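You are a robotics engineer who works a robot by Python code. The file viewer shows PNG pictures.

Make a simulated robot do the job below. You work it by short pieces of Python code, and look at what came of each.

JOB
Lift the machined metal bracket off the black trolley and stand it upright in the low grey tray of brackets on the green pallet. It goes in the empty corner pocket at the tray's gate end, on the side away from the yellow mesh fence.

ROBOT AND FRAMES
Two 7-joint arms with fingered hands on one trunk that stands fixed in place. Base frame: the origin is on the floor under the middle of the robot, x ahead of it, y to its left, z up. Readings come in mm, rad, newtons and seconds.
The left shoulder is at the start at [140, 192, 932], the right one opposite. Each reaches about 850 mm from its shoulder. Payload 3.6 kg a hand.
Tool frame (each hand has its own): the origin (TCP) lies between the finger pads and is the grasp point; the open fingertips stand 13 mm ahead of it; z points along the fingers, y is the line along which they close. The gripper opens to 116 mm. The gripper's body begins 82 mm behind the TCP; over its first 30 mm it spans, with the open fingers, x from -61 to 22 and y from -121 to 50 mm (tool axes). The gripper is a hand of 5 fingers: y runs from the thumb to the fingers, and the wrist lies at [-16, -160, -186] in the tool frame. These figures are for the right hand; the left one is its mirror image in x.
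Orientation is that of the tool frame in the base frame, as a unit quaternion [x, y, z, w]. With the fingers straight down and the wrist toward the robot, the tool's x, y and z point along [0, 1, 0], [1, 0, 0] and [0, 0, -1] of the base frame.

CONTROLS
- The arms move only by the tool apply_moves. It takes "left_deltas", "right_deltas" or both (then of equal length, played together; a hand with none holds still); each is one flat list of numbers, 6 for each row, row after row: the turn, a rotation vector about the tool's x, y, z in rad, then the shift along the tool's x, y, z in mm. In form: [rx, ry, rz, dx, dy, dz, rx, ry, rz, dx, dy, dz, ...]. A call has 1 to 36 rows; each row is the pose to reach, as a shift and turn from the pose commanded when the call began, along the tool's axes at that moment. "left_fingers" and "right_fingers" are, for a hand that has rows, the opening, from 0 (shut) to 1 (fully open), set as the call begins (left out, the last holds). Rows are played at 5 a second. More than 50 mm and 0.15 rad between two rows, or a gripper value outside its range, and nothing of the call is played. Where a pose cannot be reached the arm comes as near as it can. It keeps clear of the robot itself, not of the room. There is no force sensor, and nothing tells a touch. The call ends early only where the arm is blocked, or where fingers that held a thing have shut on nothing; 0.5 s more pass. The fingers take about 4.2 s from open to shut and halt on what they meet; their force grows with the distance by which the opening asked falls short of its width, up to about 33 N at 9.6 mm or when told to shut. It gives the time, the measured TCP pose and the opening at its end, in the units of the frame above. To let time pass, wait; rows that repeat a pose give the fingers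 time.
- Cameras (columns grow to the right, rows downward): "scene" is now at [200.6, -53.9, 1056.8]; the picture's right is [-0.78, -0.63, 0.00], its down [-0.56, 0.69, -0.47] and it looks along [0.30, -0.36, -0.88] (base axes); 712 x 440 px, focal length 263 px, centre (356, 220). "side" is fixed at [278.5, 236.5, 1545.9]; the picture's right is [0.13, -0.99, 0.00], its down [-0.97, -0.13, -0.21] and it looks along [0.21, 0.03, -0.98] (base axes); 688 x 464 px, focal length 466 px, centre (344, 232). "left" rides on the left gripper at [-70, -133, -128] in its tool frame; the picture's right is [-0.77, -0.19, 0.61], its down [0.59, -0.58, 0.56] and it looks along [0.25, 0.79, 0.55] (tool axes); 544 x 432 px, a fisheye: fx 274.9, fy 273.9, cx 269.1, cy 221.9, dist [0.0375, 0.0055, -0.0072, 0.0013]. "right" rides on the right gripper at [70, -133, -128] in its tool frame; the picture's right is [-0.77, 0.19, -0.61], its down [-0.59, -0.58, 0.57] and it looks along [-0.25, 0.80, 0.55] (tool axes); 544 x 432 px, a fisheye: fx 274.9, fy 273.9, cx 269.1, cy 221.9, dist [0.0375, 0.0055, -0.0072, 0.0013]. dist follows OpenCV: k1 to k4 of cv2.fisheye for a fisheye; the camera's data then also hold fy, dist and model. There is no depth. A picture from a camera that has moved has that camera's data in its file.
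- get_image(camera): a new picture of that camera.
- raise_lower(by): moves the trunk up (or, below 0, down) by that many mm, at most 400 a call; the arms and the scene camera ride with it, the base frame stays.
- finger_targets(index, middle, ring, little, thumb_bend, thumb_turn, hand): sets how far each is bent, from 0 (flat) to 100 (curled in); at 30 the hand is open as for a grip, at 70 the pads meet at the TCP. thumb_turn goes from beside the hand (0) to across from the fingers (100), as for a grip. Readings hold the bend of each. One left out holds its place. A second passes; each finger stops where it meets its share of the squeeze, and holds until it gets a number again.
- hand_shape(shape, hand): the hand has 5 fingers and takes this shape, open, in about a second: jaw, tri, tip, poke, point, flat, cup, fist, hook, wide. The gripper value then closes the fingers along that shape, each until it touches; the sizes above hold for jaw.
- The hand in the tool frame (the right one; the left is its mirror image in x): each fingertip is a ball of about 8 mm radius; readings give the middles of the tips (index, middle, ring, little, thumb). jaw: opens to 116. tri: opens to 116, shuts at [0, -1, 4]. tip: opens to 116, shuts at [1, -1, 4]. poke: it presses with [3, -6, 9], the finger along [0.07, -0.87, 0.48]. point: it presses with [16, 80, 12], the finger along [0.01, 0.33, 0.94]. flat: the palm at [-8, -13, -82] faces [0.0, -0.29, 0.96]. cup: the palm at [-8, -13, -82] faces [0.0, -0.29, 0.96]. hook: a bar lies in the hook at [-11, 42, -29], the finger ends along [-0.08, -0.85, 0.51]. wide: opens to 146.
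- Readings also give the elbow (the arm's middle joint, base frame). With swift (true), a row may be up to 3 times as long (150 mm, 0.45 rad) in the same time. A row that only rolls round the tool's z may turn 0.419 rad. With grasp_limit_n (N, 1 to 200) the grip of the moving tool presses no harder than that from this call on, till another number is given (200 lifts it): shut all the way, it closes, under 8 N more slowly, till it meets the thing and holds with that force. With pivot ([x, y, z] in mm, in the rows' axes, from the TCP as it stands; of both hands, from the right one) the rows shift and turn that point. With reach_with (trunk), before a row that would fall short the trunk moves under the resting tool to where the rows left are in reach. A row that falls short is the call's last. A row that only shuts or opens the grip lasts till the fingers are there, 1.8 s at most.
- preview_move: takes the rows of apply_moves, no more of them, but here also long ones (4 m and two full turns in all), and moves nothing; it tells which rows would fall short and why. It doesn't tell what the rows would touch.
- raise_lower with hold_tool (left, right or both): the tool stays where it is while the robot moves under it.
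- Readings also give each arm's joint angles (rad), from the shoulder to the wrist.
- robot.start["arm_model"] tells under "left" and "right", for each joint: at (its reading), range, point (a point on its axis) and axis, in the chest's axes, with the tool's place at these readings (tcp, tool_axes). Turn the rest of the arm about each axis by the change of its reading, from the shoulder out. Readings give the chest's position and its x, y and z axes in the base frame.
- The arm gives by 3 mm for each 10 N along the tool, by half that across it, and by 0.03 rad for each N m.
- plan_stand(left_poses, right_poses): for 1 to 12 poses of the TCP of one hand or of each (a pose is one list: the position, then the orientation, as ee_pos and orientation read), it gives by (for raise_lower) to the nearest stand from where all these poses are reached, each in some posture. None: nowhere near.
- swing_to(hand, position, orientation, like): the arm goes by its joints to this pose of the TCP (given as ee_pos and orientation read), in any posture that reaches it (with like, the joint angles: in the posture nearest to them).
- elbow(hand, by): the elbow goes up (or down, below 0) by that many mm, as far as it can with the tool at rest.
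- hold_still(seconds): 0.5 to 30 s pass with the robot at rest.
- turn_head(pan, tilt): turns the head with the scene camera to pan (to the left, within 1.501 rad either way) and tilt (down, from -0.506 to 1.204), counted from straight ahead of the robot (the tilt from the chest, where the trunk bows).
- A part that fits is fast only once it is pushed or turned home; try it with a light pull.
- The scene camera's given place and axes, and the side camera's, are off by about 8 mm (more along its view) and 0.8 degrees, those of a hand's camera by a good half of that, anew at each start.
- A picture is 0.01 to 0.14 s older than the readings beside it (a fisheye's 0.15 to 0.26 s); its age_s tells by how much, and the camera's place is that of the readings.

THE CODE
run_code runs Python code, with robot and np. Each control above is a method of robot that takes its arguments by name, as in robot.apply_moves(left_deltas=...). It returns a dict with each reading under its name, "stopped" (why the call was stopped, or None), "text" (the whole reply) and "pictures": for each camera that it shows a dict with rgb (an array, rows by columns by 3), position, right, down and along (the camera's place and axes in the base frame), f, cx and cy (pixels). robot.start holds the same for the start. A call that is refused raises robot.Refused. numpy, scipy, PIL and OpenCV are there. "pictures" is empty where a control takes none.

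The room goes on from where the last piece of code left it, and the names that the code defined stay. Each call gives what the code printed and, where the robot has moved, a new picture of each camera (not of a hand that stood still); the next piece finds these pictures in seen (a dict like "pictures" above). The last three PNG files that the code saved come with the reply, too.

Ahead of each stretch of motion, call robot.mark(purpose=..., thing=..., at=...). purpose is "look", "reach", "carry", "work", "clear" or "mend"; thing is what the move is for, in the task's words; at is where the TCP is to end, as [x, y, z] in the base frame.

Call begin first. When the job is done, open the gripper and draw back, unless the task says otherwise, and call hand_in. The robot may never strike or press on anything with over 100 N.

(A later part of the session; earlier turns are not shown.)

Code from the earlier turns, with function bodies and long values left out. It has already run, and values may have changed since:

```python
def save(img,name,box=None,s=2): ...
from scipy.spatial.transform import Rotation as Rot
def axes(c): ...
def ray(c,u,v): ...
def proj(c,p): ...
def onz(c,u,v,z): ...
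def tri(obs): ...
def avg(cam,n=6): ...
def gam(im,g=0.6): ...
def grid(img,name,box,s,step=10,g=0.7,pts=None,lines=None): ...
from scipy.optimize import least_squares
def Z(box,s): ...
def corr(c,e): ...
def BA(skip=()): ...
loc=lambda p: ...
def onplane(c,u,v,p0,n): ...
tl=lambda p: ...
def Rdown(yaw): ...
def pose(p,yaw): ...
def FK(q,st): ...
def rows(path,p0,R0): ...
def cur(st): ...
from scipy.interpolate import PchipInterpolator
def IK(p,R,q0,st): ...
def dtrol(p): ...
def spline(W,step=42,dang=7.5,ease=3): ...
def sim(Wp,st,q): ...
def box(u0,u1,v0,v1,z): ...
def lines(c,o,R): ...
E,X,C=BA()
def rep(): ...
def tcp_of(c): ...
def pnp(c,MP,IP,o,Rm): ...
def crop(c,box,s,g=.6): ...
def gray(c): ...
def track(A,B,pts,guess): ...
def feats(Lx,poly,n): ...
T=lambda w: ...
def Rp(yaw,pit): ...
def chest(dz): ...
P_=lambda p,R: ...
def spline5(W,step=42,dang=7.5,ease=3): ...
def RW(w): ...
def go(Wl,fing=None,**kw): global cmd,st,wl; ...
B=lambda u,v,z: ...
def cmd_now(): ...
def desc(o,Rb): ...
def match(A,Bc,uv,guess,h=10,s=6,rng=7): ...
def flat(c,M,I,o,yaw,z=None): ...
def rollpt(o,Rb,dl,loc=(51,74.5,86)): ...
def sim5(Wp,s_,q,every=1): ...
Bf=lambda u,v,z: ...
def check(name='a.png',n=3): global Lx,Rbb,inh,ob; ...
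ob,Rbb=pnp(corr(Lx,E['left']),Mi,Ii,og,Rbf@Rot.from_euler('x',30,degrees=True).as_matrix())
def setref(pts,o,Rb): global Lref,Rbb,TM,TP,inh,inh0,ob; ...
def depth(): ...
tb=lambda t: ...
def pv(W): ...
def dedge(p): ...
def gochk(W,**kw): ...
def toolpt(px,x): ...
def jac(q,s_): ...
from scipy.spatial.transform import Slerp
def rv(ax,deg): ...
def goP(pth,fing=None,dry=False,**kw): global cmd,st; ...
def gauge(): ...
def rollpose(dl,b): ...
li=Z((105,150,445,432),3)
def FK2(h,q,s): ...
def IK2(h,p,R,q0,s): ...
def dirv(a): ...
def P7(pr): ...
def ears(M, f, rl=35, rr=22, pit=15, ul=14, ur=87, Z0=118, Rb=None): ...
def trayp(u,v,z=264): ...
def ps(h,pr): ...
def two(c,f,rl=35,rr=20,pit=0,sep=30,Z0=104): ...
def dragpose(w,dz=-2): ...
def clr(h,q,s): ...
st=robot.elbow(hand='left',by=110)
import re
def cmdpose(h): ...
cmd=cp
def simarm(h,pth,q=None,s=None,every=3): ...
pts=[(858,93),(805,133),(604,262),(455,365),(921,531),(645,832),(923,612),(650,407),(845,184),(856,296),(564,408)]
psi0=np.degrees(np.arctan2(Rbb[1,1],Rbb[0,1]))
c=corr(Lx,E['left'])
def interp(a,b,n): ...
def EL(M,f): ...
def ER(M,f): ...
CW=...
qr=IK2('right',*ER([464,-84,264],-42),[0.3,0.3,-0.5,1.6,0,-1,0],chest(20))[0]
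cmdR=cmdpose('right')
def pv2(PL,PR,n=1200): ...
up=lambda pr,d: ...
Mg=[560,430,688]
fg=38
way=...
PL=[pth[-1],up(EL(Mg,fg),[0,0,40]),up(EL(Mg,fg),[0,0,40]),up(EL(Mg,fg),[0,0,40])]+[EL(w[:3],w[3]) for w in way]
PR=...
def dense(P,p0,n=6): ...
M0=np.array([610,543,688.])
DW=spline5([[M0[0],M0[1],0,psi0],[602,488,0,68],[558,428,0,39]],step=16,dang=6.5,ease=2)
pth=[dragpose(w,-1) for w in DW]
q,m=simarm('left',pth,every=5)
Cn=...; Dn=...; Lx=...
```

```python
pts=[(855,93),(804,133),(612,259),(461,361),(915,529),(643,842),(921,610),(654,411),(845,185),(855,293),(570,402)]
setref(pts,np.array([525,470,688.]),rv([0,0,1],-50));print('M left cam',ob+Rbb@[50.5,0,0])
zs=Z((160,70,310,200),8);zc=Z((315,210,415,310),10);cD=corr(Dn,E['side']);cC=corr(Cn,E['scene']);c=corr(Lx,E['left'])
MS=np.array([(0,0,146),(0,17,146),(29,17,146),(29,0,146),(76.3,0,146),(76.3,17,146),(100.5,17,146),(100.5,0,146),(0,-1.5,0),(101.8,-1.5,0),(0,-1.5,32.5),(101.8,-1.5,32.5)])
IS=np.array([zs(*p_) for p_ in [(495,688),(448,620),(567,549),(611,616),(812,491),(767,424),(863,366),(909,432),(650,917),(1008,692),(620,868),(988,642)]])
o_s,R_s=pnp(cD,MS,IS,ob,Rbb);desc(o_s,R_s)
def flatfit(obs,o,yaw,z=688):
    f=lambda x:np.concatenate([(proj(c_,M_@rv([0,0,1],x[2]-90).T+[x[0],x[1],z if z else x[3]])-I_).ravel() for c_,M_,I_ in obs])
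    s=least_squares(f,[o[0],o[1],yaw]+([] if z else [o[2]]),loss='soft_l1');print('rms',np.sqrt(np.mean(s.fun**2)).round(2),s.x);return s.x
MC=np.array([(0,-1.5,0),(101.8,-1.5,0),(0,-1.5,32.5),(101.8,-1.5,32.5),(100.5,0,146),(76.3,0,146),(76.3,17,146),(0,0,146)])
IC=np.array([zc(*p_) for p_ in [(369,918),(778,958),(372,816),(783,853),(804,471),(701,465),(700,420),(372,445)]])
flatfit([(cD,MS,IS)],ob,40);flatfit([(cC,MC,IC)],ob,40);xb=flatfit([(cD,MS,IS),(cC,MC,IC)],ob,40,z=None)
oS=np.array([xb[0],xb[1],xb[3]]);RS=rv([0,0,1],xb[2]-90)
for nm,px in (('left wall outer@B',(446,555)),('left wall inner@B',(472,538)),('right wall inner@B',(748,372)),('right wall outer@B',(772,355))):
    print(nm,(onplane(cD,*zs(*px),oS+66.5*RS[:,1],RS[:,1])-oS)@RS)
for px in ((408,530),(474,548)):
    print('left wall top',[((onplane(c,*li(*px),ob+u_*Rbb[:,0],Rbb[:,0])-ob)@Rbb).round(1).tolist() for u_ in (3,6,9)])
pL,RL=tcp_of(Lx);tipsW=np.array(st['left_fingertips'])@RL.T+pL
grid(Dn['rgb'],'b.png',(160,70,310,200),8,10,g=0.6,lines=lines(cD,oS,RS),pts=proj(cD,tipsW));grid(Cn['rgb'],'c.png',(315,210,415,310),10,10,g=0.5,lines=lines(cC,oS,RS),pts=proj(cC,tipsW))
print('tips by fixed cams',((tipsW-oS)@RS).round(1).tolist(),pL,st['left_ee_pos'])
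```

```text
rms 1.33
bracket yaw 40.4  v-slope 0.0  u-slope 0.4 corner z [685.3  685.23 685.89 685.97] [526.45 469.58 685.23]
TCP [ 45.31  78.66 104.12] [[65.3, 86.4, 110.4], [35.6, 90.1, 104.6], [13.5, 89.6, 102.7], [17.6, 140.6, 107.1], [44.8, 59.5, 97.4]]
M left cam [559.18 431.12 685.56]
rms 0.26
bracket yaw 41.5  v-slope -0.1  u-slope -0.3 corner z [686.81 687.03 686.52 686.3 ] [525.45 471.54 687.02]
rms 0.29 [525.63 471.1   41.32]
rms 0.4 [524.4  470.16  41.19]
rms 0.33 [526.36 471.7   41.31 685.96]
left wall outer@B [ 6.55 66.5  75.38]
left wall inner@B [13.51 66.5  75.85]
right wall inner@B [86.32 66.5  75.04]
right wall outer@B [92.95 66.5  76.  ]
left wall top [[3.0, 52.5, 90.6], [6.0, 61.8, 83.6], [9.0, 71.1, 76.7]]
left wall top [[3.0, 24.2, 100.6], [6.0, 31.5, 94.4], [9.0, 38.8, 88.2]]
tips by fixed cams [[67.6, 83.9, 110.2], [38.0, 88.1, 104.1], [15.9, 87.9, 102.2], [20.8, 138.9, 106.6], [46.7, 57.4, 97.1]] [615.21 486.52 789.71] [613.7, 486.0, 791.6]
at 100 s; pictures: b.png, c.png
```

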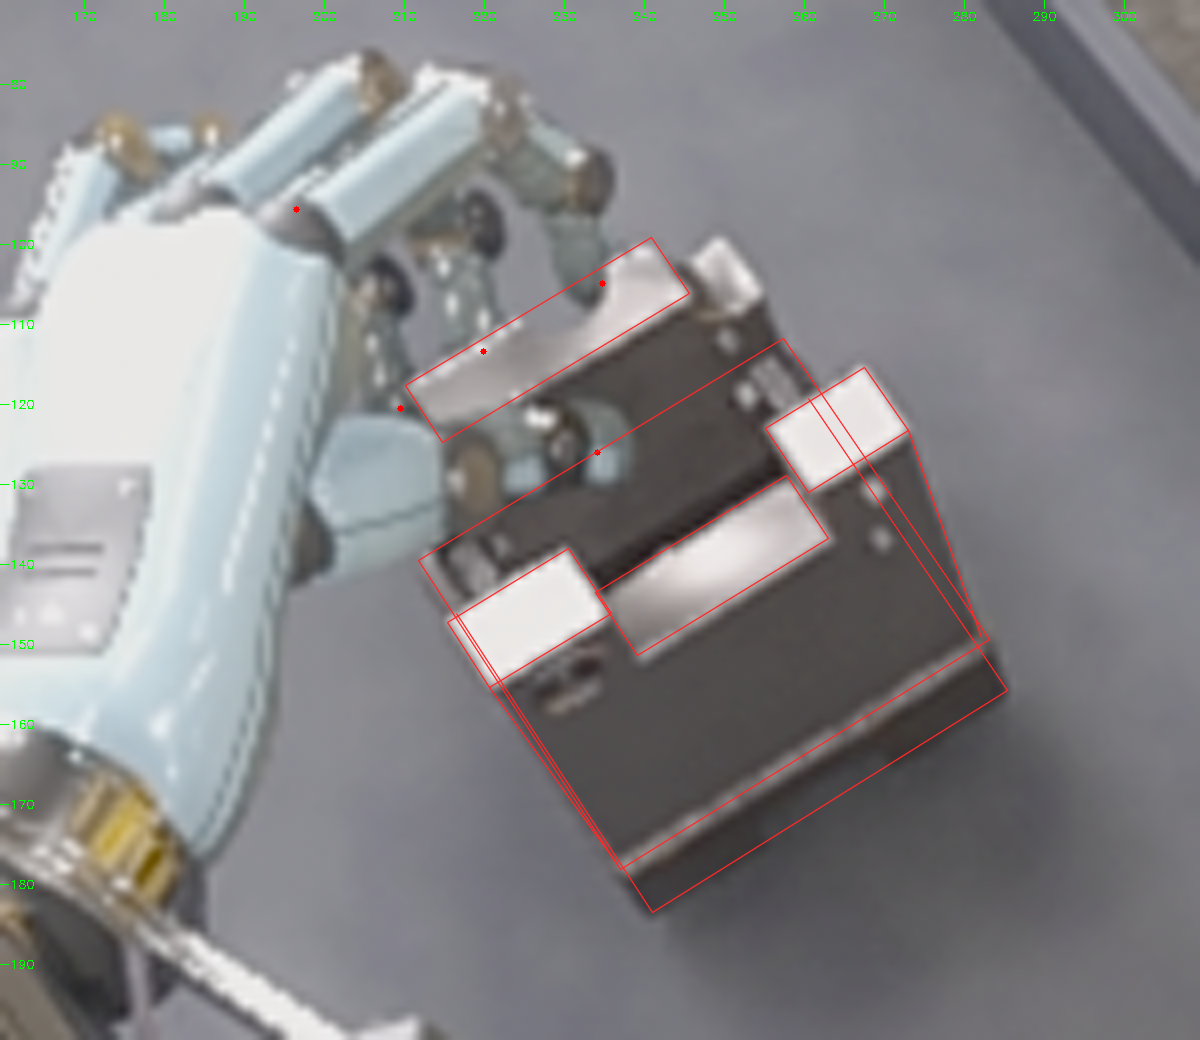

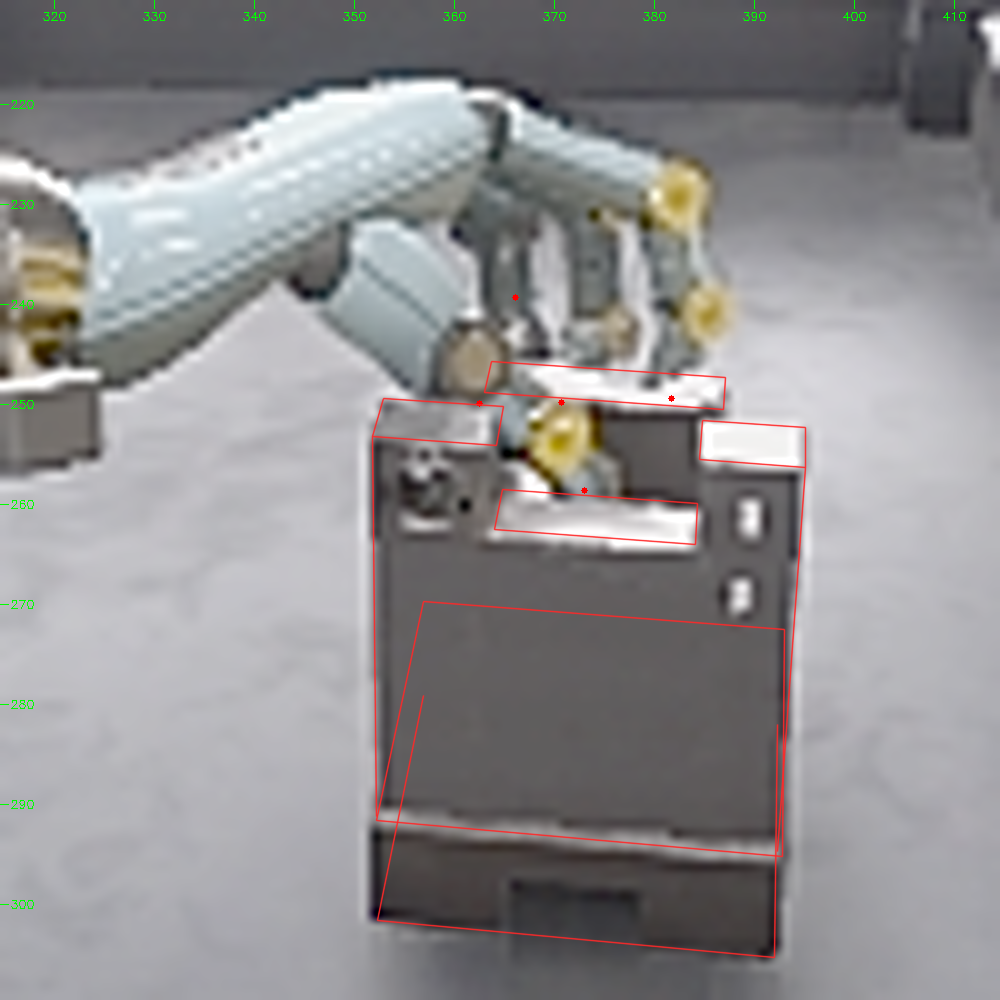

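```python
Mg=np.array([559.1,432.7,686.5]);fg=41.
def earpose(h,M,f,tilt=0,roll=0,d=(0,0,0)):
    u_,ro,pit,Z0=EP[h];Rb=rv([0,0,1],f-90)@rv([1,0,0],tilt)@rv([0,1,0],roll)
    Rl=rv([1,0,0],pit)@rv([0,1,0],ro)@Rdown(90)
    return np.array(M,float)+Rb@(np.array([u_-50.5,8.5,Z0])+d-Rl@[0,0,4]),Rb@Rl
EP=dict(left=(15,-28,20,113),right=(86.5,18,3,114.5))
robot.mark(purpose='reach',thing='machined metal bracket',at=earpose('right',Mg,fg)[0].round().tolist())
st=robot.hand_shape(shape='tri',hand='right');print({k:st[k] for k in st if k.startswith('right')})
Rg=rv([0,0,1],fg-90);og=Mg-Rg[:,0]*50.5
for h in ('left','right'):
    p_,R_=earpose(h,Mg,fg);t_=np.array(st['right_fingertips'])*[1 if h=='right' else -1,1,1]
    print(h,((t_@R_.T+p_-og)@Rg).round().tolist())
way=[list(Mg)+[fg],[575,425,775,36],[640,320,785,22],[665,160,785,4],[650,0,750,-14],[590,-110,640,-28],[510,-115,500,-39],[464,-84,400,-43],[464,-84,264,-43]]
PL=[up(cmd,[0,0,60])]+[earpose('left',Mg,fg,d=(0,0,55))]*3+[earpose('left',w[:3],w[3]) for w in way]
PR=[(np.array([560,-290,730.]),Rdown(5)),(np.array([660,0,870.]),earpose('right',Mg,15)[1]),(np.array([650,250,890.]),earpose('right',Mg,30)[1]),earpose('right',Mg,fg,d=(10,0,55))]+[earpose('right',w[:3],w[3]) for w in way]
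print('both',pv2(PL,PR))
```

```text
{'right_ee_pos': [372.5, -324.9, 603.4], 'right_orientation': [0.707, 0.707, -0.005, -0.002], 'right_gripper_width': 106.5, 'right_shape': 'tri', 'right_bend': [30.0, 30.0, 92.0, 93.0, 37.0, 98.0], 'right_fingertips': [[10.5, 66.1, 4.8], [-10.1, 66.1, 5.1], [-27.4, -24.0, -46.4], [-36.6, -29.6, -53.8], [-0.2, -67.8, 4.3]], 'right_joint angles': [-0.496, 0.705, 0.222, 2.396, 0.452, -0.757, 0.365], 'right_elbow': [-69.2, -392.6, 820.5]}
left [[25.0, 69.0, 140.0], [7.0, 73.0, 130.0], [-33.0, -25.0, 135.0], [-44.0, -31.0, 135.0], [15.0, -55.0, 89.0]]
right [[76.0, 74.0, 120.0], [96.0, 75.0, 114.0], [128.0, -18.0, 153.0], [139.0, -23.0, 157.0], [87.0, -59.0, 111.0]]
both every row is in reach
at 101 s; pictures: scene, right, side
```

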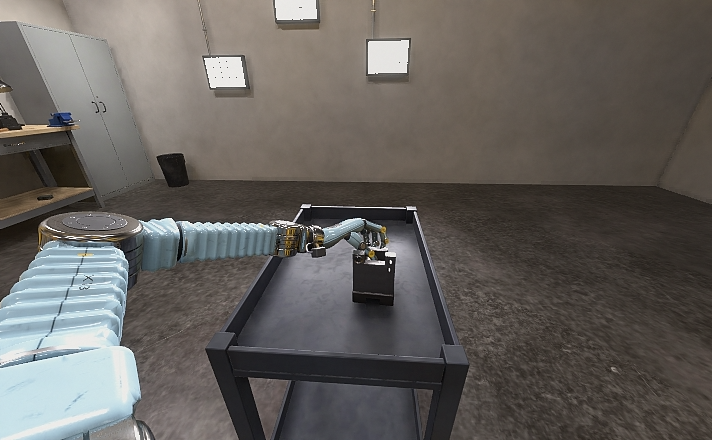

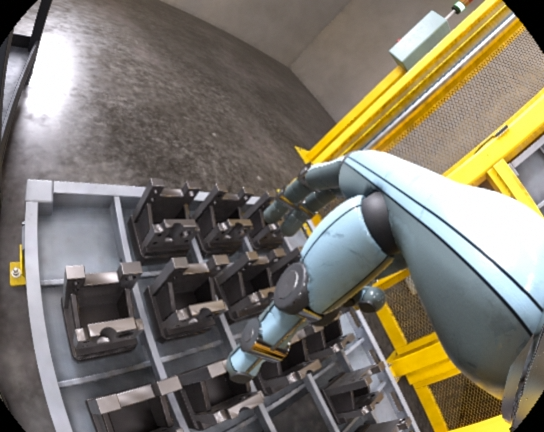

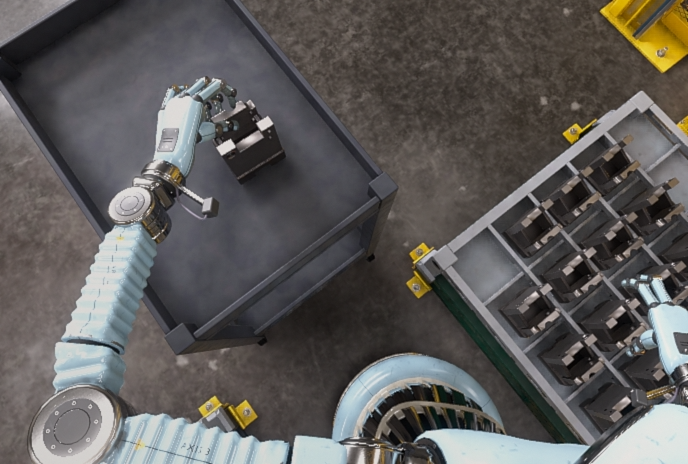

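```python
def smooth(P,n,ease=3,wr=5.):
    R0=P[0][1];W=np.array([np.r_[p_,np.degrees(Rot.from_matrix(R_@R0.T).as_rotvec())*wr] for p_,R_ in P])
    m=lambda A:np.maximum(np.linalg.norm(np.diff(A[:,:3],axis=0),axis=1),np.linalg.norm(np.diff(A[:,3:],axis=0),axis=1))
    s=np.r_[0,np.cumsum(m(W))];Fq=PchipInterpolator(s,W)(np.linspace(0,s[-1],1500));s=np.r_[0,np.cumsum(m(Fq))]
    w=np.array([min(1,(i+1)/(ease+1),(n-i)/(ease+1)) for i in range(n)]);t=np.cumsum(w)/w.sum()*s[-1]
    O=np.array([np.interp(t,s,Fq[:,k]) for k in range(6)]).T
    return [(o[:3],Rot.from_rotvec(np.radians(o[3:]/wr)).as_matrix()@R0) for o in O]
def rep2():
    print('stopped',st['stopped'],'t',st['time'],'chest',st['chest position'])
    for h,c_ in (('left',cmd),('right',cmdR)):
        R_=Rot.from_quat(st[h+'_orientation']).as_matrix()
        print(h,st[h+'_ee_pos'],'err',np.array(st[h+'_ee_pos'])-c_[0],np.degrees(Rot.from_matrix(c_[1].T@R_).as_rotvec()),'w',st[h+'_gripper_width'],st[h+'_shape'],st[h+'_bend'],'\n   tips',st[h+'_fingertips'],'\n   q',st[h+'_joint angles'],'elb',st[h+'_elbow'],'clr',clr(h,st[h+'_joint angles'],st))
def go2(PL,PR,lf=None,rf=None,**kw):
    global st,cmd,cmdR
    t=pv2(PL,PR)
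    if not t.startswith('every row'): print(t);return False
    k={}
    if PL: k['left_deltas']=rows(PL,*cmd)
    if PR: k['right_deltas']=rows(PR,*cmdR)
    if lf is not None:k['left_fingers']=lf
    if rf is not None:k['right_fingers']=rf
    st=robot.apply_moves(**k,**kw)
    if st['stopped'] is None:
        if PL: cmd=PL[-1]
        if PR: cmdR=PR[-1]
    else: cmd=cmdpose('left');cmdR=cmdpose('right')
    rep2();return True
pl0=up(cmd,[1,4,1])
PL=[pl0]*4+smooth([pl0,up(pl0,[0,0,35]),up(pl0,[-3,-2,70]),earpose('left',Mg,fg,d=(0,0,64))],16,ease=2)
PR=smooth([cmdR,(np.array([540,-300,730.]),Rdown(4)),(np.array([655,0,865.]),earpose('right',Mg,15)[1]),(np.array([655,250,885.]),earpose('right',Mg,30)[1]),earpose('right',Mg,fg,d=(14,0,56))],28,ease=3)
PL+=[PL[-1]]*(len(PR)-len(PL))
print(max(np.linalg.norm(a[0]-b[0]) for a,b in zip(PR[:-1],PR[1:])))
_,m1=simarm('left',PL,every=6);_,m2=simarm('right',PR,every=6)
if min(m1,m2)>90:
    robot.mark(purpose='reach',thing='machined metal bracket',at=PR[-1][0].round().tolist())
    go2(PL,PR,lf=0.36,rf=0.40)
```

```text
39.474726555832135
l 0 [614. 485. 791.] e 0.0 elb [129. 506. 986.] wr [398. 552. 888.] clr 194 [-0.09  1.6   0.03  1.54  0.15  0.23  1.81]
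l 6 [614. 485. 825.] e 0.0 elb [ 127.  504. 1014.] wr [398. 552. 922.] clr 223 [-0.25  1.68  0.2   1.56  0.18  0.23  1.86]
l 12 [580. 474. 866.] e 0.0 elb [  77.  500. 1046.] wr [353. 493. 961.] clr 232 [-0.9   1.62  0.89  1.89  0.11 -0.16  2.05]
l 18 [542. 466. 867.] e 0.0 elb [  55.  499. 1039.] wr [320. 413. 960.] clr 218 [-0.91  1.55  0.92  2.22  0.14 -0.74  2.13]
l 24 [540. 466. 867.] e 0.0 elb [  56.  499. 1039.] wr [319. 409. 960.] clr 218 [-0.9   1.55  0.92  2.24  0.14 -0.78  2.14]
l 27 [540. 466. 867.] e 0.0 elb [  56.  499. 1039.] wr [319. 409. 960.] clr 218 [-0.9   1.55  0.92  2.24  0.14 -0.78  2.14]
r 0 [ 382. -326.  609.] e 0.0 elb [ -59. -398.  814.] wr [ 224. -341.  797.] clr 605 [-0.46  0.72  0.23  2.4   0.47 -0.8   0.38]
r 6 [ 544. -298.  734.] e 0.0 elb [ 148. -458.  821.] wr [ 386. -326.  920.] clr 551 [ 0.24  1.03  0.16  2.25  0.75 -1.23  0.52]
r 12 [ 639. -114.  838.] e 0.0 elb [ 330. -371.  833.] wr [ 488. -204. 1010.] clr 465 [ 0.95  0.81 -0.19  2.04  0.8  -1.46  0.71]
r 18 [655. 118. 878.] e 0.0 elb [ 416. -216.  866.] wr [ 524.  -12. 1041.] clr 349 [ 1.35  0.39 -0.48  1.73  0.63 -1.43  0.82]
r 24 [626. 348. 873.] e 0.0 elb [407. -48. 931.] wr [ 535.  188. 1037.] clr 270 [ 1.69 -0.06 -0.61  1.03  0.66 -1.1   0.65]
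r 27 [599. 399. 861.] e 0.0 elb [388. -11. 943.] wr [ 519.  234. 1024.] clr 261 [ 1.75 -0.18 -0.61  0.86  0.68 -1.01  0.59]
stopped None t 107.4 chest [88.7, 1.0, 993.0]
left [541.7, 466.0, 866.0] err [ 1.62  0.31 -0.82] [0.05 0.18 0.08] w 40.1 jaw [55.0, 56.0, 56.0, 56.0, 57.0, 100.0] 
   tips [[-8.3, 28.6, 5.0], [9.7, 27.3, 4.7], [28.2, 28.7, 0.5], [44.1, 32.3, -16.5], [-0.3, -28.2, 3.9]] 
   q [-0.826, 1.536, 0.85, 2.232, 0.15, -0.784, 2.108] elb [54.1, 499.2, 1033.8] clr 217
right [595.1, 402.2, 859.3] err [-3.88  2.72 -1.5 ] [ 0.14 -0.48 -0.37] w 47.1 tri [54.0, 54.0, 95.0, 96.0, 53.0, 100.0] 
   tips [[9.6, 31.2, 4.6], [-10.4, 30.8, 3.7], [-25.7, -26.9, -51.4], [-37.2, -28.6, -59.6], [0.6, -31.9, 5.3]] 
   q [1.857, -0.079, -0.934, 0.864, 0.935, -0.88, 0.744] elb [400.8, -25.2, 974.9] clr 272
at 107 s; pictures: scene, right, left, side
```

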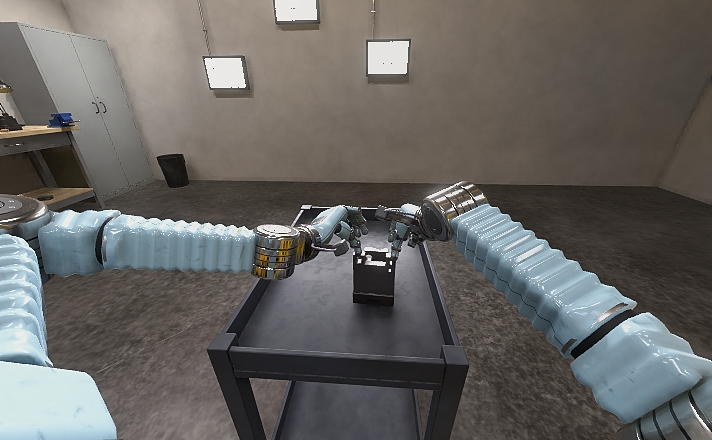

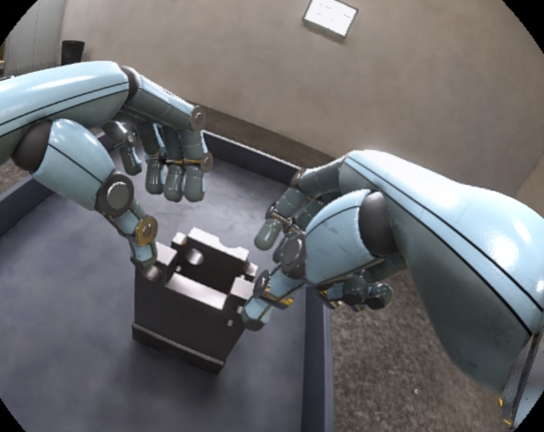

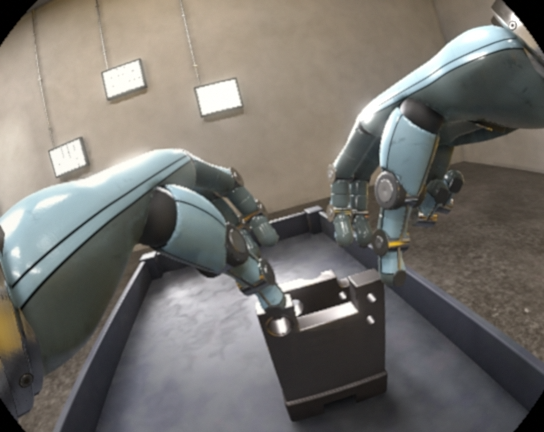

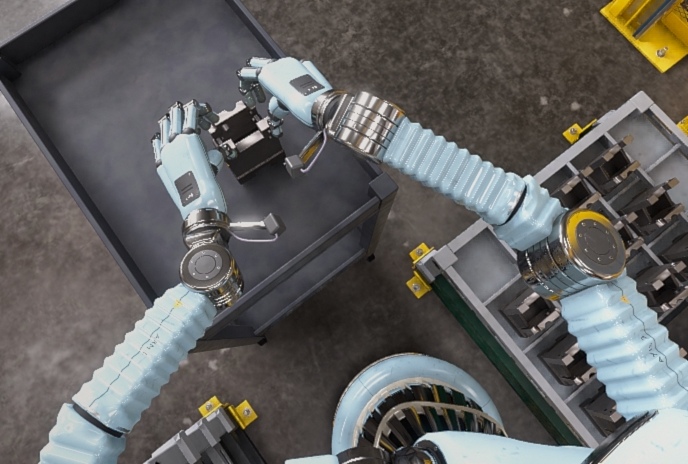

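```python
def IKel(h,pr,q0,s,z):
    q=np.array(q0);z0=FK2(h,q,s)[2][3][2]
    for zz in np.linspace(z0,z,8)[1:]:
        qq=q.copy()
        def f(q):
            pp,RR,J=FK2(h,q,s);return np.r_[pp-pr[0],300*Rot.from_matrix(pr[1].T@RR).as_rotvec(),J[3][2]-zz,1*(q-qq)]
        q=least_squares(f,q).x
    return q
CW=spline5([list(Mg+[0,0,64])+[fg]]+way,step=25,dang=4,ease=0)
for z_ in (860,790):
    q0=IKel('left',cmd,st['left_joint angles'],st,z_);print(z_,q0);simarm('left',[earpose('left',w[:3],w[3]) for w in CW],q0,every=4)
simarm('right',[earpose('right',w[:3],w[3]) for w in CW],every=4)
avg('left',2);Lx=avg('left',4);Rx=avg('right',4);Dn=avg('side',4);Cn=avg('scene',4)
def tipsw(h): return np.array(st[h+'_fingertips'])@Rot.from_quat(st[h+'_orientation']).as_matrix().T+st[h+'_ee_pos']
def show(o,Rb,bl=(200,170,440,430),br=(110,160,350,400),bs=(170,50,320,200)):
    T_=np.r_[tipsw('left'),tipsw('right')]
    for im,e_,nm,b_,s_ in ((Lx,'left','a.png',bl,4),(Rx,'right','b.png',br,4),(Dn,'side','c.png',bs,6)):
        c_=corr(im,E[e_]);grid(im['rgb'],nm,b_,s_,20,g=0.65,lines=lines(c_,o,Rb),pts=proj(c_,T_))
show(og,Rg)
```

```text
860 [-0.15  1.07  0.63  2.28  0.44 -0.99  1.32]
l 0 [540. 466. 842.] e 0.0 elb [ 50. 467. 845.] wr [319. 409. 935.] clr 158 [-0.15  1.01  0.57  2.26  0.37 -0.95  1.31]
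l 4 [549. 463. 863.] e 0.0 elb [ 59. 477. 863.] wr [326. 416. 955.] clr 169 [-0.15  1.08  0.61  2.24  0.47 -0.93  1.29]
l 8 [605. 408. 900.] e 0.0 elb [117. 496. 906.] wr [377. 402. 992.] clr 183 [ 0.04  1.28  0.47  2.14  0.64 -0.87  1.27]
l 12 [646. 316. 901.] e 0.0 elb [180. 491. 913.] wr [421. 354. 994.] clr 173 [ 0.37  1.33  0.14  2.12  0.66 -0.83  1.27]
l 16 [668. 218. 901.] e 0.0 elb [240. 468. 899.] wr [454. 297. 994.] clr 157 [ 0.67  1.23 -0.13  2.1   0.68 -0.86  1.19]
l 20 [671. 118. 892.] e 0.0 elb [292. 432. 878.] wr [476. 236. 984.] clr 136 [ 0.87  1.08 -0.33  2.08  0.68 -0.86  1.11]
l 24 [664.  22. 861.] e 0.0 elb [327. 389. 854.] wr [494. 174. 954.] clr 112 [ 0.97  0.91 -0.5   2.01  0.66 -0.8   1.01]
l 28 [638. -55. 803.] e 0.0 elb [333. 349. 816.] wr [490. 119. 896.] clr 77 [ 0.96  0.75 -0.63  1.96  0.56 -0.71  0.95]
l 32 [596. -84. 722.] e 0.0 elb [311. 347. 791.] wr [474. 109. 814.] clr 61 [ 0.86  0.72 -0.78  1.89  0.55 -0.48  0.84]
l 36 [549. -90. 635.] e 0.0 elb [291. 352. 778.] wr [450. 116. 728.] clr 59 [ 0.8   0.73 -0.96  1.77  0.56 -0.21  0.74]
l 40 [503. -70. 552.] e 0.0 elb [276. 359. 771.] wr [421. 143. 645.] clr 61 [ 0.76  0.75 -1.14  1.61  0.53  0.08  0.7 ]
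l 44 [495. -62. 455.] e 0.0 elb [278. 314. 745.] wr [415. 152. 548.] clr 84 [ 0.77  0.59 -1.29  1.19  0.48  0.39  0.73]
l 47 [495. -62. 380.] e 0.1 elb [279. 224. 718.] wr [415. 152. 473.] clr 101 [ 0.8   0.29 -1.4   0.55  0.42  0.74  0.84]
790 [ 0.05  0.83  0.67  2.29  0.49 -1.13  1.  ]
l 0 [540. 466. 842.] e 0.0 elb [ 77. 425. 778.] wr [319. 409. 935.] clr 129 [ 0.03  0.78  0.63  2.27  0.44 -1.07  0.99]
l 4 [549. 463. 863.] e 0.0 elb [ 87. 439. 793.] wr [326. 416. 955.] clr 130 [ 0.05  0.85  0.66  2.25  0.53 -1.08  0.97]
l 8 [605. 408. 900.] e 0.0 elb [148. 460. 825.] wr [377. 402. 992.] clr 110 [ 0.25  1.    0.52  2.15  0.67 -1.08  0.95]
l 12 [646. 316. 901.] e 0.0 elb [203. 450. 830.] wr [421. 354. 994.] clr 96 [ 0.46  1.01  0.28  2.12  0.69 -1.06  0.93]
l 16 [668. 218. 901.] e 0.0 elb [255. 426. 828.] wr [454. 297. 994.] clr 88 [ 0.66  0.95  0.06  2.1   0.7  -1.05  0.9 ]
l 20 [671. 118. 892.] e 0.0 elb [296. 392. 820.] wr [476. 236. 984.] clr 79 [ 0.81  0.84 -0.12  2.07  0.7  -1.03  0.86]
l 24 [664.  22. 861.] e 0.0 elb [320. 350. 804.] wr [494. 174. 954.] clr 67 [ 0.88  0.71 -0.3   2.01  0.69 -0.95  0.77]
l 28 [638. -55. 803.] e 0.0 elb [316. 315. 774.] wr [490. 119. 896.] clr 64 [ 0.85  0.58 -0.45  1.95  0.62 -0.83  0.7 ]
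l 32 [596. -84. 722.] e 0.0 elb [287. 322. 755.] wr [474. 109. 814.] clr 73 [ 0.75  0.59 -0.6   1.88  0.69 -0.59  0.55]
l 36 [549. -90. 635.] e 0.0 elb [271. 342. 757.] wr [450. 116. 728.] clr 70 [ 0.71  0.66 -0.83  1.77  0.83 -0.28  0.38]
l 40 [503. -70. 552.] e 0.0 elb [283. 360. 778.] wr [421. 143. 645.] clr 58 [ 0.79  0.76 -1.19  1.61  0.89  0.1   0.38]
l 44 [495. -62. 455.] e 0.0 elb [298. 313. 758.] wr [415. 152. 548.] clr 72 [ 0.86  0.6  -1.46  1.19  0.79  0.45  0.54]
l 47 [495. -62. 380.] e 0.1 elb [289. 222. 724.] wr [415. 152. 473.] clr 101 [ 0.86  0.29 -1.61  0.55  0.69  0.77  0.77]
r 0 [590. 410. 844.] e 0.0 elb [398. -20. 969.] wr [ 510.  244. 1007.] clr 258 [ 1.84 -0.1  -0.95  0.85  0.9  -0.85  0.77]
r 4 [596. 405. 865.] e 0.0 elb [399. -20. 981.] wr [ 510.  243. 1028.] clr 276 [ 1.87 -0.09 -0.94  0.86  0.89 -0.9   0.82]
r 8 [641. 342. 902.] e 0.0 elb [422. -62. 994.] wr [ 526.  199. 1065.] clr 309 [ 1.88  0.07 -0.92  1.03  0.82 -1.05  1.  ]
r 12 [669. 245. 903.] e 0.0 elb [ 442. -136.  981.] wr [ 529.  126. 1067.] clr 324 [ 1.77  0.29 -0.92  1.34  0.72 -1.22  1.2 ]
r 16 [677. 144. 903.] e 0.0 elb [ 444. -209.  969.] wr [ 517.   53. 1067.] clr 347 [ 1.67  0.5  -0.89  1.62  0.67 -1.4   1.35]
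r 20 [666.  44. 894.] e 0.0 elb [ 428. -279.  957.] wr [ 492.  -15. 1057.] clr 370 [ 1.56  0.71 -0.85  1.88  0.63 -1.56  1.49]
r 24 [645. -50. 863.] e 0.0 elb [ 396. -343.  938.] wr [ 463.  -76. 1026.] clr 385 [ 1.4   0.89 -0.81  2.09  0.58 -1.66  1.63]
r 28 [ 609. -124.  805.] e 0.0 elb [ 348. -398.  914.] wr [ 425. -124.  969.] clr 390 [ 1.18  1.05 -0.81  2.28  0.46 -1.67  1.78]
r 32 [ 558. -148.  724.] e 0.0 elb [ 315. -405.  866.] wr [ 376. -123.  887.] clr 367 [ 0.98  1.02 -0.95  2.38  0.19 -1.77  1.97]
r 36 [ 504. -149.  637.] e 0.0 elb [ 284. -390.  809.] wr [ 326. -103.  801.] clr 353 [ 0.81  0.9  -1.15  2.34 -0.12 -1.86  2.13]
r 40 [ 454. -126.  554.] e 0.0 elb [ 253. -352.  754.] wr [280. -66. 718.] clr 351 [ 0.69  0.71 -1.31  2.15 -0.35 -1.89  2.27]
r 44 [ 445. -117.  457.] e 0.0 elb [ 232. -322.  726.] wr [271. -55. 621.] clr 349 [ 0.62  0.59 -1.39  1.8  -0.43 -1.7   2.42]
r 47 [ 445. -117.  382.] e 0.0 elb [ 222. -290.  708.] wr [271. -55. 546.] clr 349 [ 0.6   0.47 -1.43  1.46 -0.47 -1.51  2.56]
at 107 s; pictures: a.png, b.png, c.png
```

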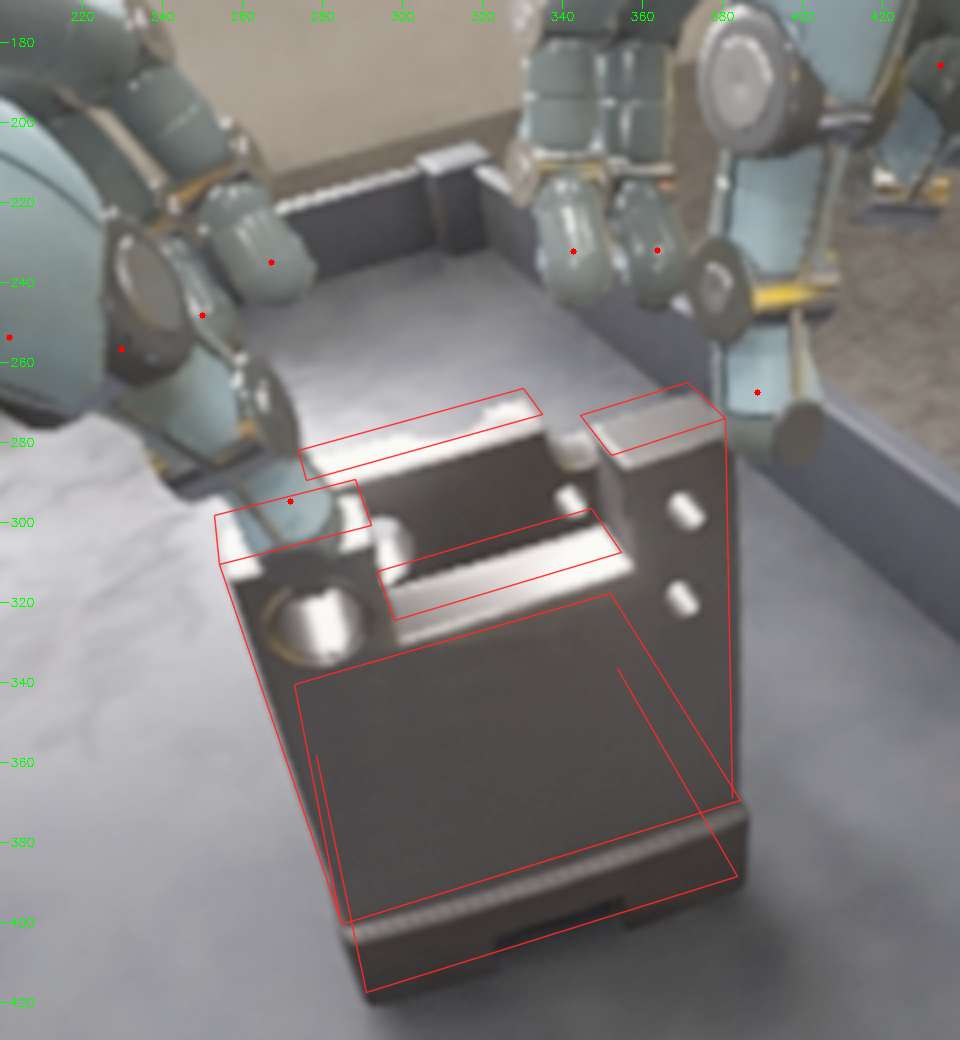

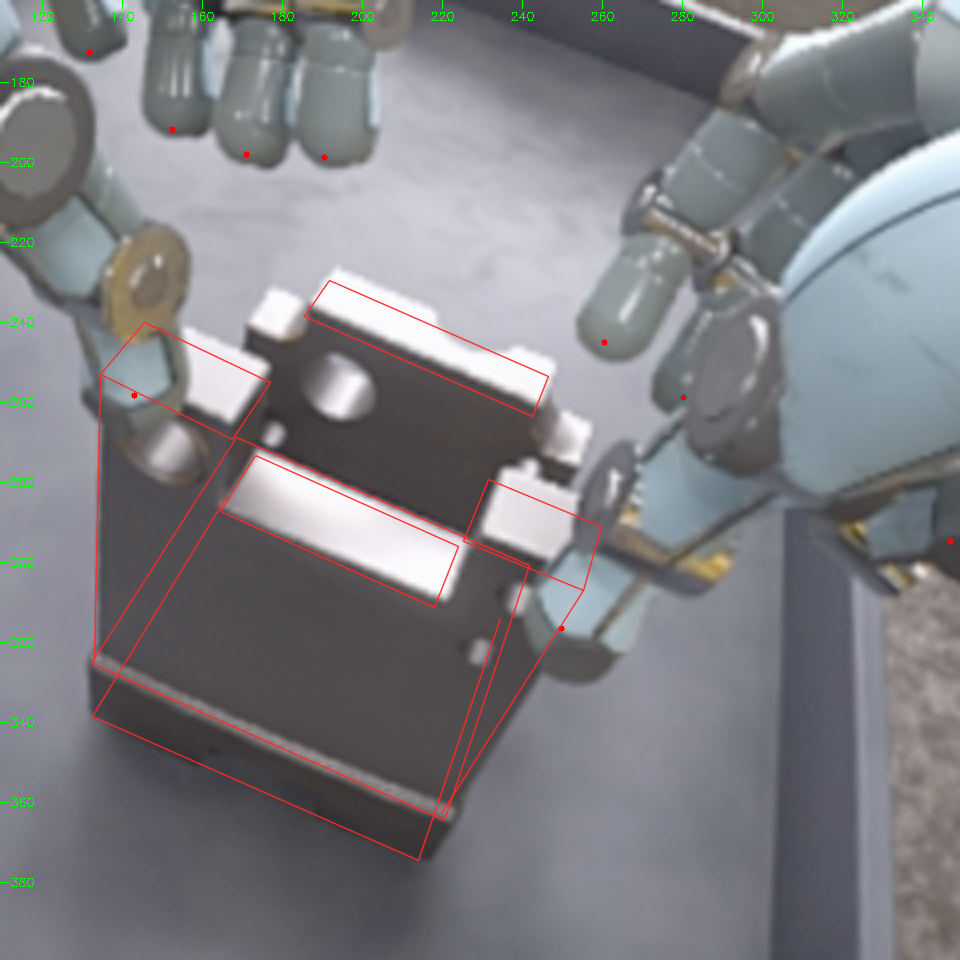

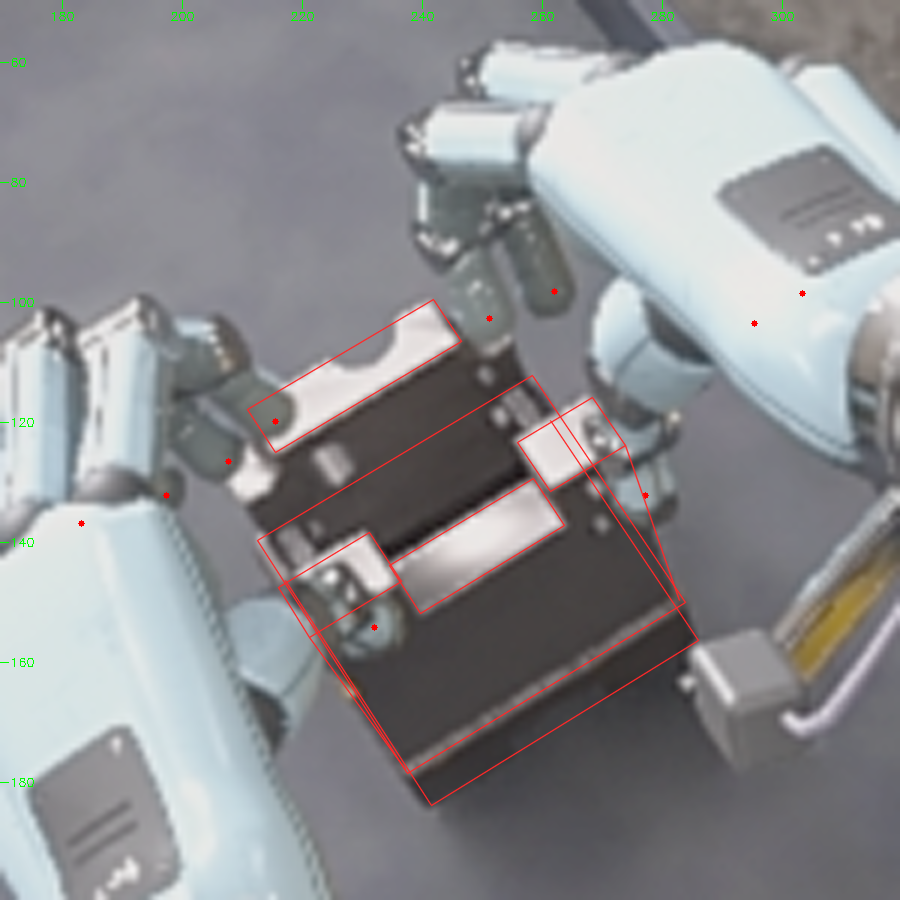

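```python
cr=cmdpose('right');print(cr[0],cmdR[0],np.degrees(Rot.from_matrix(cmdR[1].T@cr[1]).as_rotvec()))
cl=cmdpose('left');print(cl[0],cmd[0],np.degrees(Rot.from_matrix(cmd[1].T@cl[1]).as_rotvec()))
way=[list(Mg)+[fg],[575,425,775,36],[640,320,785,22],[665,160,785,4],[660,-20,780,-14],[625,-150,720,-26],[560,-170,600,-35],[500,-130,490,-41],[464,-84,400,-43],[464,-84,264,-43]]
CW=spline5([list(Mg+[0,0,64])+[fg]]+way,step=25,dang=4,ease=0)
for z_ in (900,830,745):
    q0=IKel('left',cmd,st['left_joint angles'],st,z_);print(z_,q0);simarm('left',[earpose('left',w[:3],w[3]) for w in CW],q0,every=4)
```

```text
vs reading [-0.23  0.14 -0.02]
[594.24 400.77 860.52] [598.98 399.48 860.8 ] [-0.09 -0.34 -0.38]
vs reading [-0.18  0.   -0.1 ]
[540.25 465.95 866.6 ] [540.08 465.69 866.82] [-0.12  0.18 -0.01]
900 [-0.27  1.18  0.63  2.27  0.4  -0.93  1.49]
l 0 [540. 466. 842.] e 0.0 elb [ 44. 483. 884.] wr [319. 409. 935.] clr 177 [-0.25  1.13  0.56  2.26  0.32 -0.89  1.49]
l 4 [549. 463. 862.] e 0.0 elb [ 51. 490. 902.] wr [326. 416. 955.] clr 192 [-0.26  1.2   0.61  2.23  0.42 -0.86  1.46]
l 8 [604. 408. 900.] e 0.0 elb [109. 505. 952.] wr [376. 402. 992.] clr 223 [-0.1   1.43  0.49  2.13  0.58 -0.77  1.47]
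l 12 [646. 317. 901.] e 0.0 elb [173. 501. 964.] wr [421. 354. 994.] clr 224 [ 0.33  1.51  0.06  2.11  0.59 -0.72  1.49]
l 16 [668. 219. 901.] e 0.0 elb [236. 479. 935.] wr [454. 298. 994.] clr 193 [ 0.71  1.36 -0.25  2.1   0.65 -0.77  1.35]
l 20 [674. 119. 900.] e 0.0 elb [294. 443. 911.] wr [477. 235. 993.] clr 169 [ 0.95  1.18 -0.44  2.08  0.67 -0.81  1.23]
l 24 [676.  17. 896.] e 0.0 elb [348. 391. 895.] wr [502. 165. 989.] clr 153 [ 1.13  0.98 -0.59  2.    0.67 -0.82  1.14]
l 28 [664. -79. 869.] e 0.0 elb [380. 332. 871.] wr [511.  91. 962.] clr 129 [ 1.2   0.77 -0.71  1.9   0.59 -0.8   1.11]
l 32 [ 629. -132.  799.] e 0.0 elb [371. 309. 835.] wr [502.  57. 892.] clr 95 [ 1.12  0.66 -0.82  1.84  0.52 -0.64  1.04]
l 36 [ 585. -144.  712.] e 0.0 elb [339. 312. 795.] wr [477.  57. 805.] clr 68 [ 0.98  0.63 -0.92  1.8   0.45 -0.45  0.96]
l 40 [ 541. -117.  630.] e 0.0 elb [306. 337. 779.] wr [451.  92. 722.] clr 60 [ 0.86  0.69 -1.04  1.73  0.42 -0.19  0.89]
l 44 [502. -73. 551.] e 0.0 elb [275. 357. 769.] wr [421. 141. 644.] clr 62 [ 0.75  0.74 -1.13  1.61  0.38  0.07  0.85]
l 48 [495. -62. 455.] e 0.0 elb [270. 313. 739.] wr [415. 152. 548.] clr 90 [ 0.74  0.57 -1.23  1.18  0.33  0.37  0.83]
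l 51 [495. -62. 380.] e 0.1 elb [274. 223. 716.] wr [415. 152. 473.] clr 101 [ 0.78  0.28 -1.3   0.54  0.29  0.73  0.88]
830 [-0.07  0.97  0.64  2.28  0.47 -1.05  1.19]
l 0 [540. 466. 842.] e 0.0 elb [ 59. 452. 816.] wr [319. 409. 935.] clr 145 [-0.08  0.92  0.59  2.27  0.41 -0.99  1.18]
l 4 [549. 463. 862.] e 0.0 elb [ 68. 464. 833.] wr [326. 416. 955.] clr 151 [-0.07  0.99  0.62  2.24  0.5  -0.98  1.16]
l 8 [604. 408. 900.] e 0.0 elb [127. 484. 871.] wr [376. 402. 992.] clr 151 [ 0.13  1.17  0.49  2.15  0.66 -0.95  1.13]
l 12 [646. 317. 901.] e 0.0 elb [187. 478. 876.] wr [421. 354. 994.] clr 138 [ 0.4   1.19  0.2   2.12  0.68 -0.92  1.12]
l 16 [668. 219. 901.] e 0.0 elb [245. 455. 869.] wr [454. 298. 994.] clr 127 [ 0.66  1.12 -0.05  2.1   0.7  -0.93  1.07]
l 20 [674. 119. 900.] e 0.0 elb [298. 417. 858.] wr [477. 235. 993.] clr 116 [ 0.86  0.99 -0.24  2.07  0.7  -0.95  1.02]
l 24 [676.  17. 896.] e 0.0 elb [346. 366. 851.] wr [502. 165. 989.] clr 109 [ 1.03  0.83 -0.41  1.99  0.69 -0.94  0.95]
l 28 [664. -79. 869.] e 0.0 elb [371. 309. 834.] wr [511.  91. 962.] clr 94 [ 1.11  0.64 -0.55  1.9   0.61 -0.9   0.92]
l 32 [ 629. -132.  799.] e 0.0 elb [356. 291. 802.] wr [502.  57. 892.] clr 75 [ 1.03  0.56 -0.68  1.84  0.58 -0.72  0.83]
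l 36 [ 585. -144.  712.] e 0.0 elb [322. 299. 771.] wr [477.  57. 805.] clr 69 [ 0.9   0.56 -0.8   1.8   0.57 -0.51  0.73]
l 40 [ 541. -117.  630.] e 0.0 elb [296. 333. 768.] wr [450.  92. 722.] clr 63 [ 0.81  0.66 -0.97  1.73  0.62 -0.22  0.64]
l 44 [502. -73. 551.] e 0.0 elb [279. 357. 773.] wr [421. 141. 644.] clr 60 [ 0.77  0.75 -1.16  1.61  0.62  0.08  0.62]
l 48 [495. -62. 455.] e 0.0 elb [283. 314. 748.] wr [415. 152. 548.] clr 80 [ 0.79  0.59 -1.34  1.19  0.56  0.4   0.68]
l 51 [495. -62. 380.] e 0.1 elb [282. 223. 720.] wr [415. 152. 473.] clr 101 [ 0.82  0.29 -1.46  0.55  0.5   0.75  0.82]
745 [ 0.22  0.64  0.74  2.3   0.49 -1.26  0.75]
l 0 [540. 466. 842.] e 0.0 elb [113. 379. 734.] wr [319. 409. 935.] clr 113 [ 0.18  0.59  0.72  2.28  0.46 -1.18  0.72]
l 4 [549. 463. 862.] e 0.0 elb [126. 396. 747.] wr [326. 416. 955.] clr 110 [ 0.22  0.66  0.73  2.26  0.54 -1.21  0.72]
l 8 [604. 408. 900.] e 0.0 elb [185. 415. 776.] wr [376. 402. 992.] clr 84 [ 0.4   0.78  0.6   2.16  0.64 -1.25  0.71]
l 12 [646. 317. 901.] e 0.0 elb [231. 400. 780.] wr [421. 354. 994.] clr 68 [ 0.56  0.76  0.4   2.13  0.66 -1.23  0.69]
l 16 [668. 219. 901.] e 0.0 elb [272. 374. 782.] wr [454. 298. 994.] clr 60 [ 0.7   0.71  0.21  2.1   0.67 -1.22  0.68]
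l 20 [674. 119. 900.] e 0.0 elb [308. 339. 783.] wr [477. 234. 993.] clr 60 [ 0.82  0.62  0.04  2.07  0.66 -1.21  0.66]
l 24 [676.  17. 896.] e 0.0 elb [341. 293. 786.] wr [502. 165. 989.] clr 70 [ 0.94  0.5  -0.13  1.98  0.64 -1.17  0.63]
l 28 [664. -79. 869.] e 0.0 elb [350. 245. 778.] wr [511.  91. 962.] clr 89 [ 0.99  0.36 -0.28  1.89  0.58 -1.08  0.6 ]
l 32 [ 629. -132.  799.] e 0.0 elb [322. 235. 750.] wr [502.  57. 892.] clr 108 [ 0.89  0.31 -0.41  1.83  0.62 -0.9   0.48]
l 36 [ 585. -144.  712.] e 0.0 elb [280. 254. 725.] wr [477.  57. 805.] clr 124 [ 0.74  0.34 -0.54  1.79  0.71 -0.68  0.31]
l 40 [ 541. -117.  630.] e 0.0 elb [253. 304. 726.] wr [450.  92. 722.] clr 108 [ 0.64  0.5  -0.7   1.72  0.98 -0.41  0.07]
l 44 [502. -73. 551.] e 0.1 elb [216. 329. 722.] wr [421. 141. 644.] clr 105 [ 0.52  0.57 -0.75  1.6   1.68 -0.3  -0.72]
l 48 [495. -62. 455.] e 0.0 elb [185. 258. 688.] wr [415. 152. 548.] clr 101 [ 0.43  0.29 -0.49  1.17  1.96 -0.58 -1.37]
l 51 [495. -62. 380.] e 0.1 elb [234. 194. 695.] wr [415. 152. 473.] clr 101 [ 0.6   0.1  -0.29  0.53  2.13 -0.83 -1.88]
at 107 s; pictures: scene, side
```

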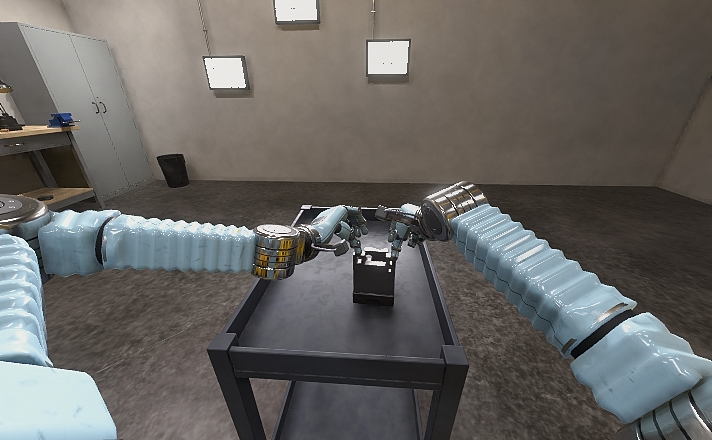

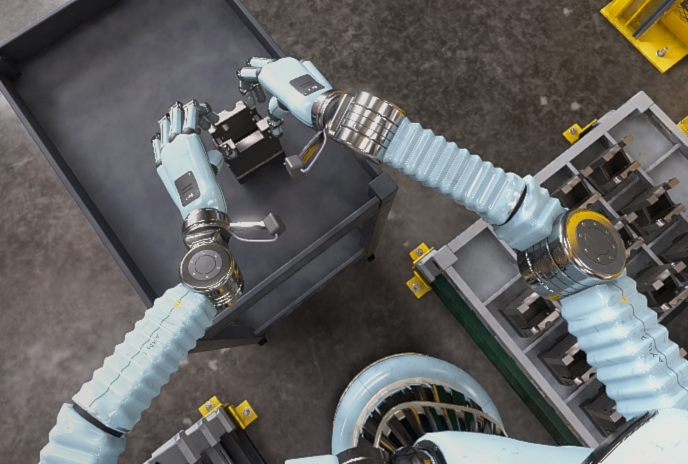

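```python
cmdR=cr;cmd=(cl[0],cmd[1])
robot.mark(purpose='reach',thing='machined metal bracket',at=earpose('left',Mg,fg)[0].round().tolist())
st=robot.hand_shape(shape='tri',hand='left')
st=robot.elbow(hand='left',by=-204);rep2()
cl=cmdpose('left');print(cl[0]);cmd=(cl[0],cmd[1])
PL=smooth([cmd,earpose('left',Mg,fg)],8,ease=2)
PR=smooth([cmdR,earpose('right',Mg,fg,d=(3,0,25)),earpose('right',Mg,fg)],8,ease=2)
def look(n=4):
    global Lx,Rx,Dn,Cn
    avg('left',1);Lx=avg('left',n);Rx=avg('right',n);Dn=avg('side',n);Cn=avg('scene',n)
if st['stopped'] is None and go2(PL,PR,lf=0.32,rf=0.32):
    look();show(og,Rg,bl=(190,140,430,400),br=(110,140,350,380))
    for h in ('left','right'): print(h,((tipsw(h)-og)@Rg).round(1).tolist())
```

```text
stopped None t 110.1 chest [88.7, 1.0, 992.7]
left [541.5, 465.9, 866.0] err [ 1.25 -0.05 -0.6 ] [0.05 0.18 0.08] w 115.9 tri [30.0, 30.0, 95.0, 96.0, 29.0, 98.0] 
   tips [[-9.1, 64.5, 5.2], [8.7, 66.2, 4.2], [24.8, -26.7, -51.6], [37.5, -29.1, -60.2], [-0.4, -66.9, 4.5]] 
   q [-0.068, 0.981, 0.637, 2.272, 0.468, -1.04, 1.19] elb [69.1, 461.2, 834.1] clr 153
right [595.3, 402.0, 859.6] err [ 1.06  1.23 -0.92] [ 0.23 -0.14  0.02] w 47.1 tri [54.0, 54.0, 95.0, 96.0, 53.0, 100.0] 
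   tips [[9.6, 31.2, 4.6], [-10.4, 30.8, 3.7], [-25.7, -26.9, -51.4], [-37.2, -28.6, -59.6], [0.6, -31.9, 5.3]] 
   q [1.857, -0.079, -0.934, 0.866, 0.935, -0.881, 0.745] elb [401.3, -26.6, 977.4] clr 272
vs reading [-0.35 -0.11  0.01]
[540.07 465.85 866.41]
stopped None t 112.1 chest [87.7, 0.2, 992.2]
left [541.3, 467.2, 803.0] err [1.22 1.51 0.18] [-0.1   0.13  0.11] w 37.3 tri [58.0, 57.0, 95.0, 96.0, 56.0, 100.0] 
   tips [[-9.0, 25.0, 6.1], [9.3, 26.3, 5.2], [25.9, -25.7, -51.4], [37.0, -28.2, -60.4], [0.0, -26.6, 5.0]] 
   q [-0.093, 0.846, 0.52, 2.225, 0.318, -0.897, 1.171] elb [48.6, 437.4, 797.8] clr 127
right [589.4, 409.8, 805.5] err [-0.39 -0.24  0.7 ] [-0.15  0.22  0.28] w 37.1 tri [57.0, 57.0, 95.0, 96.0, 57.0, 100.0] 
   tips [[9.6, 25.7, 4.7], [-10.2, 25.8, 3.8], [-26.0, -27.8, -51.3], [-37.2, -28.6, -59.6], [-1.0, -26.3, 4.1]] 
   q [1.897, -0.07, -1.253, 0.831, 1.079, -0.674, 0.902] elb [401.0, -22.5, 980.0] clr 227
left [[23.6, 33.1, 124.0], [7.0, 37.0, 117.2], [-34.2, -26.4, 139.0], [-48.2, -29.7, 140.7], [15.1, -14.3, 103.2]]
right [[77.2, 33.6, 118.9], [96.3, 33.9, 113.6], [128.2, -22.3, 158.1], [141.5, -23.4, 162.4], [87.2, -18.2, 113.4]]
at 112 s; pictures: scene, right, left, side, a.png, b.png, c.png
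```

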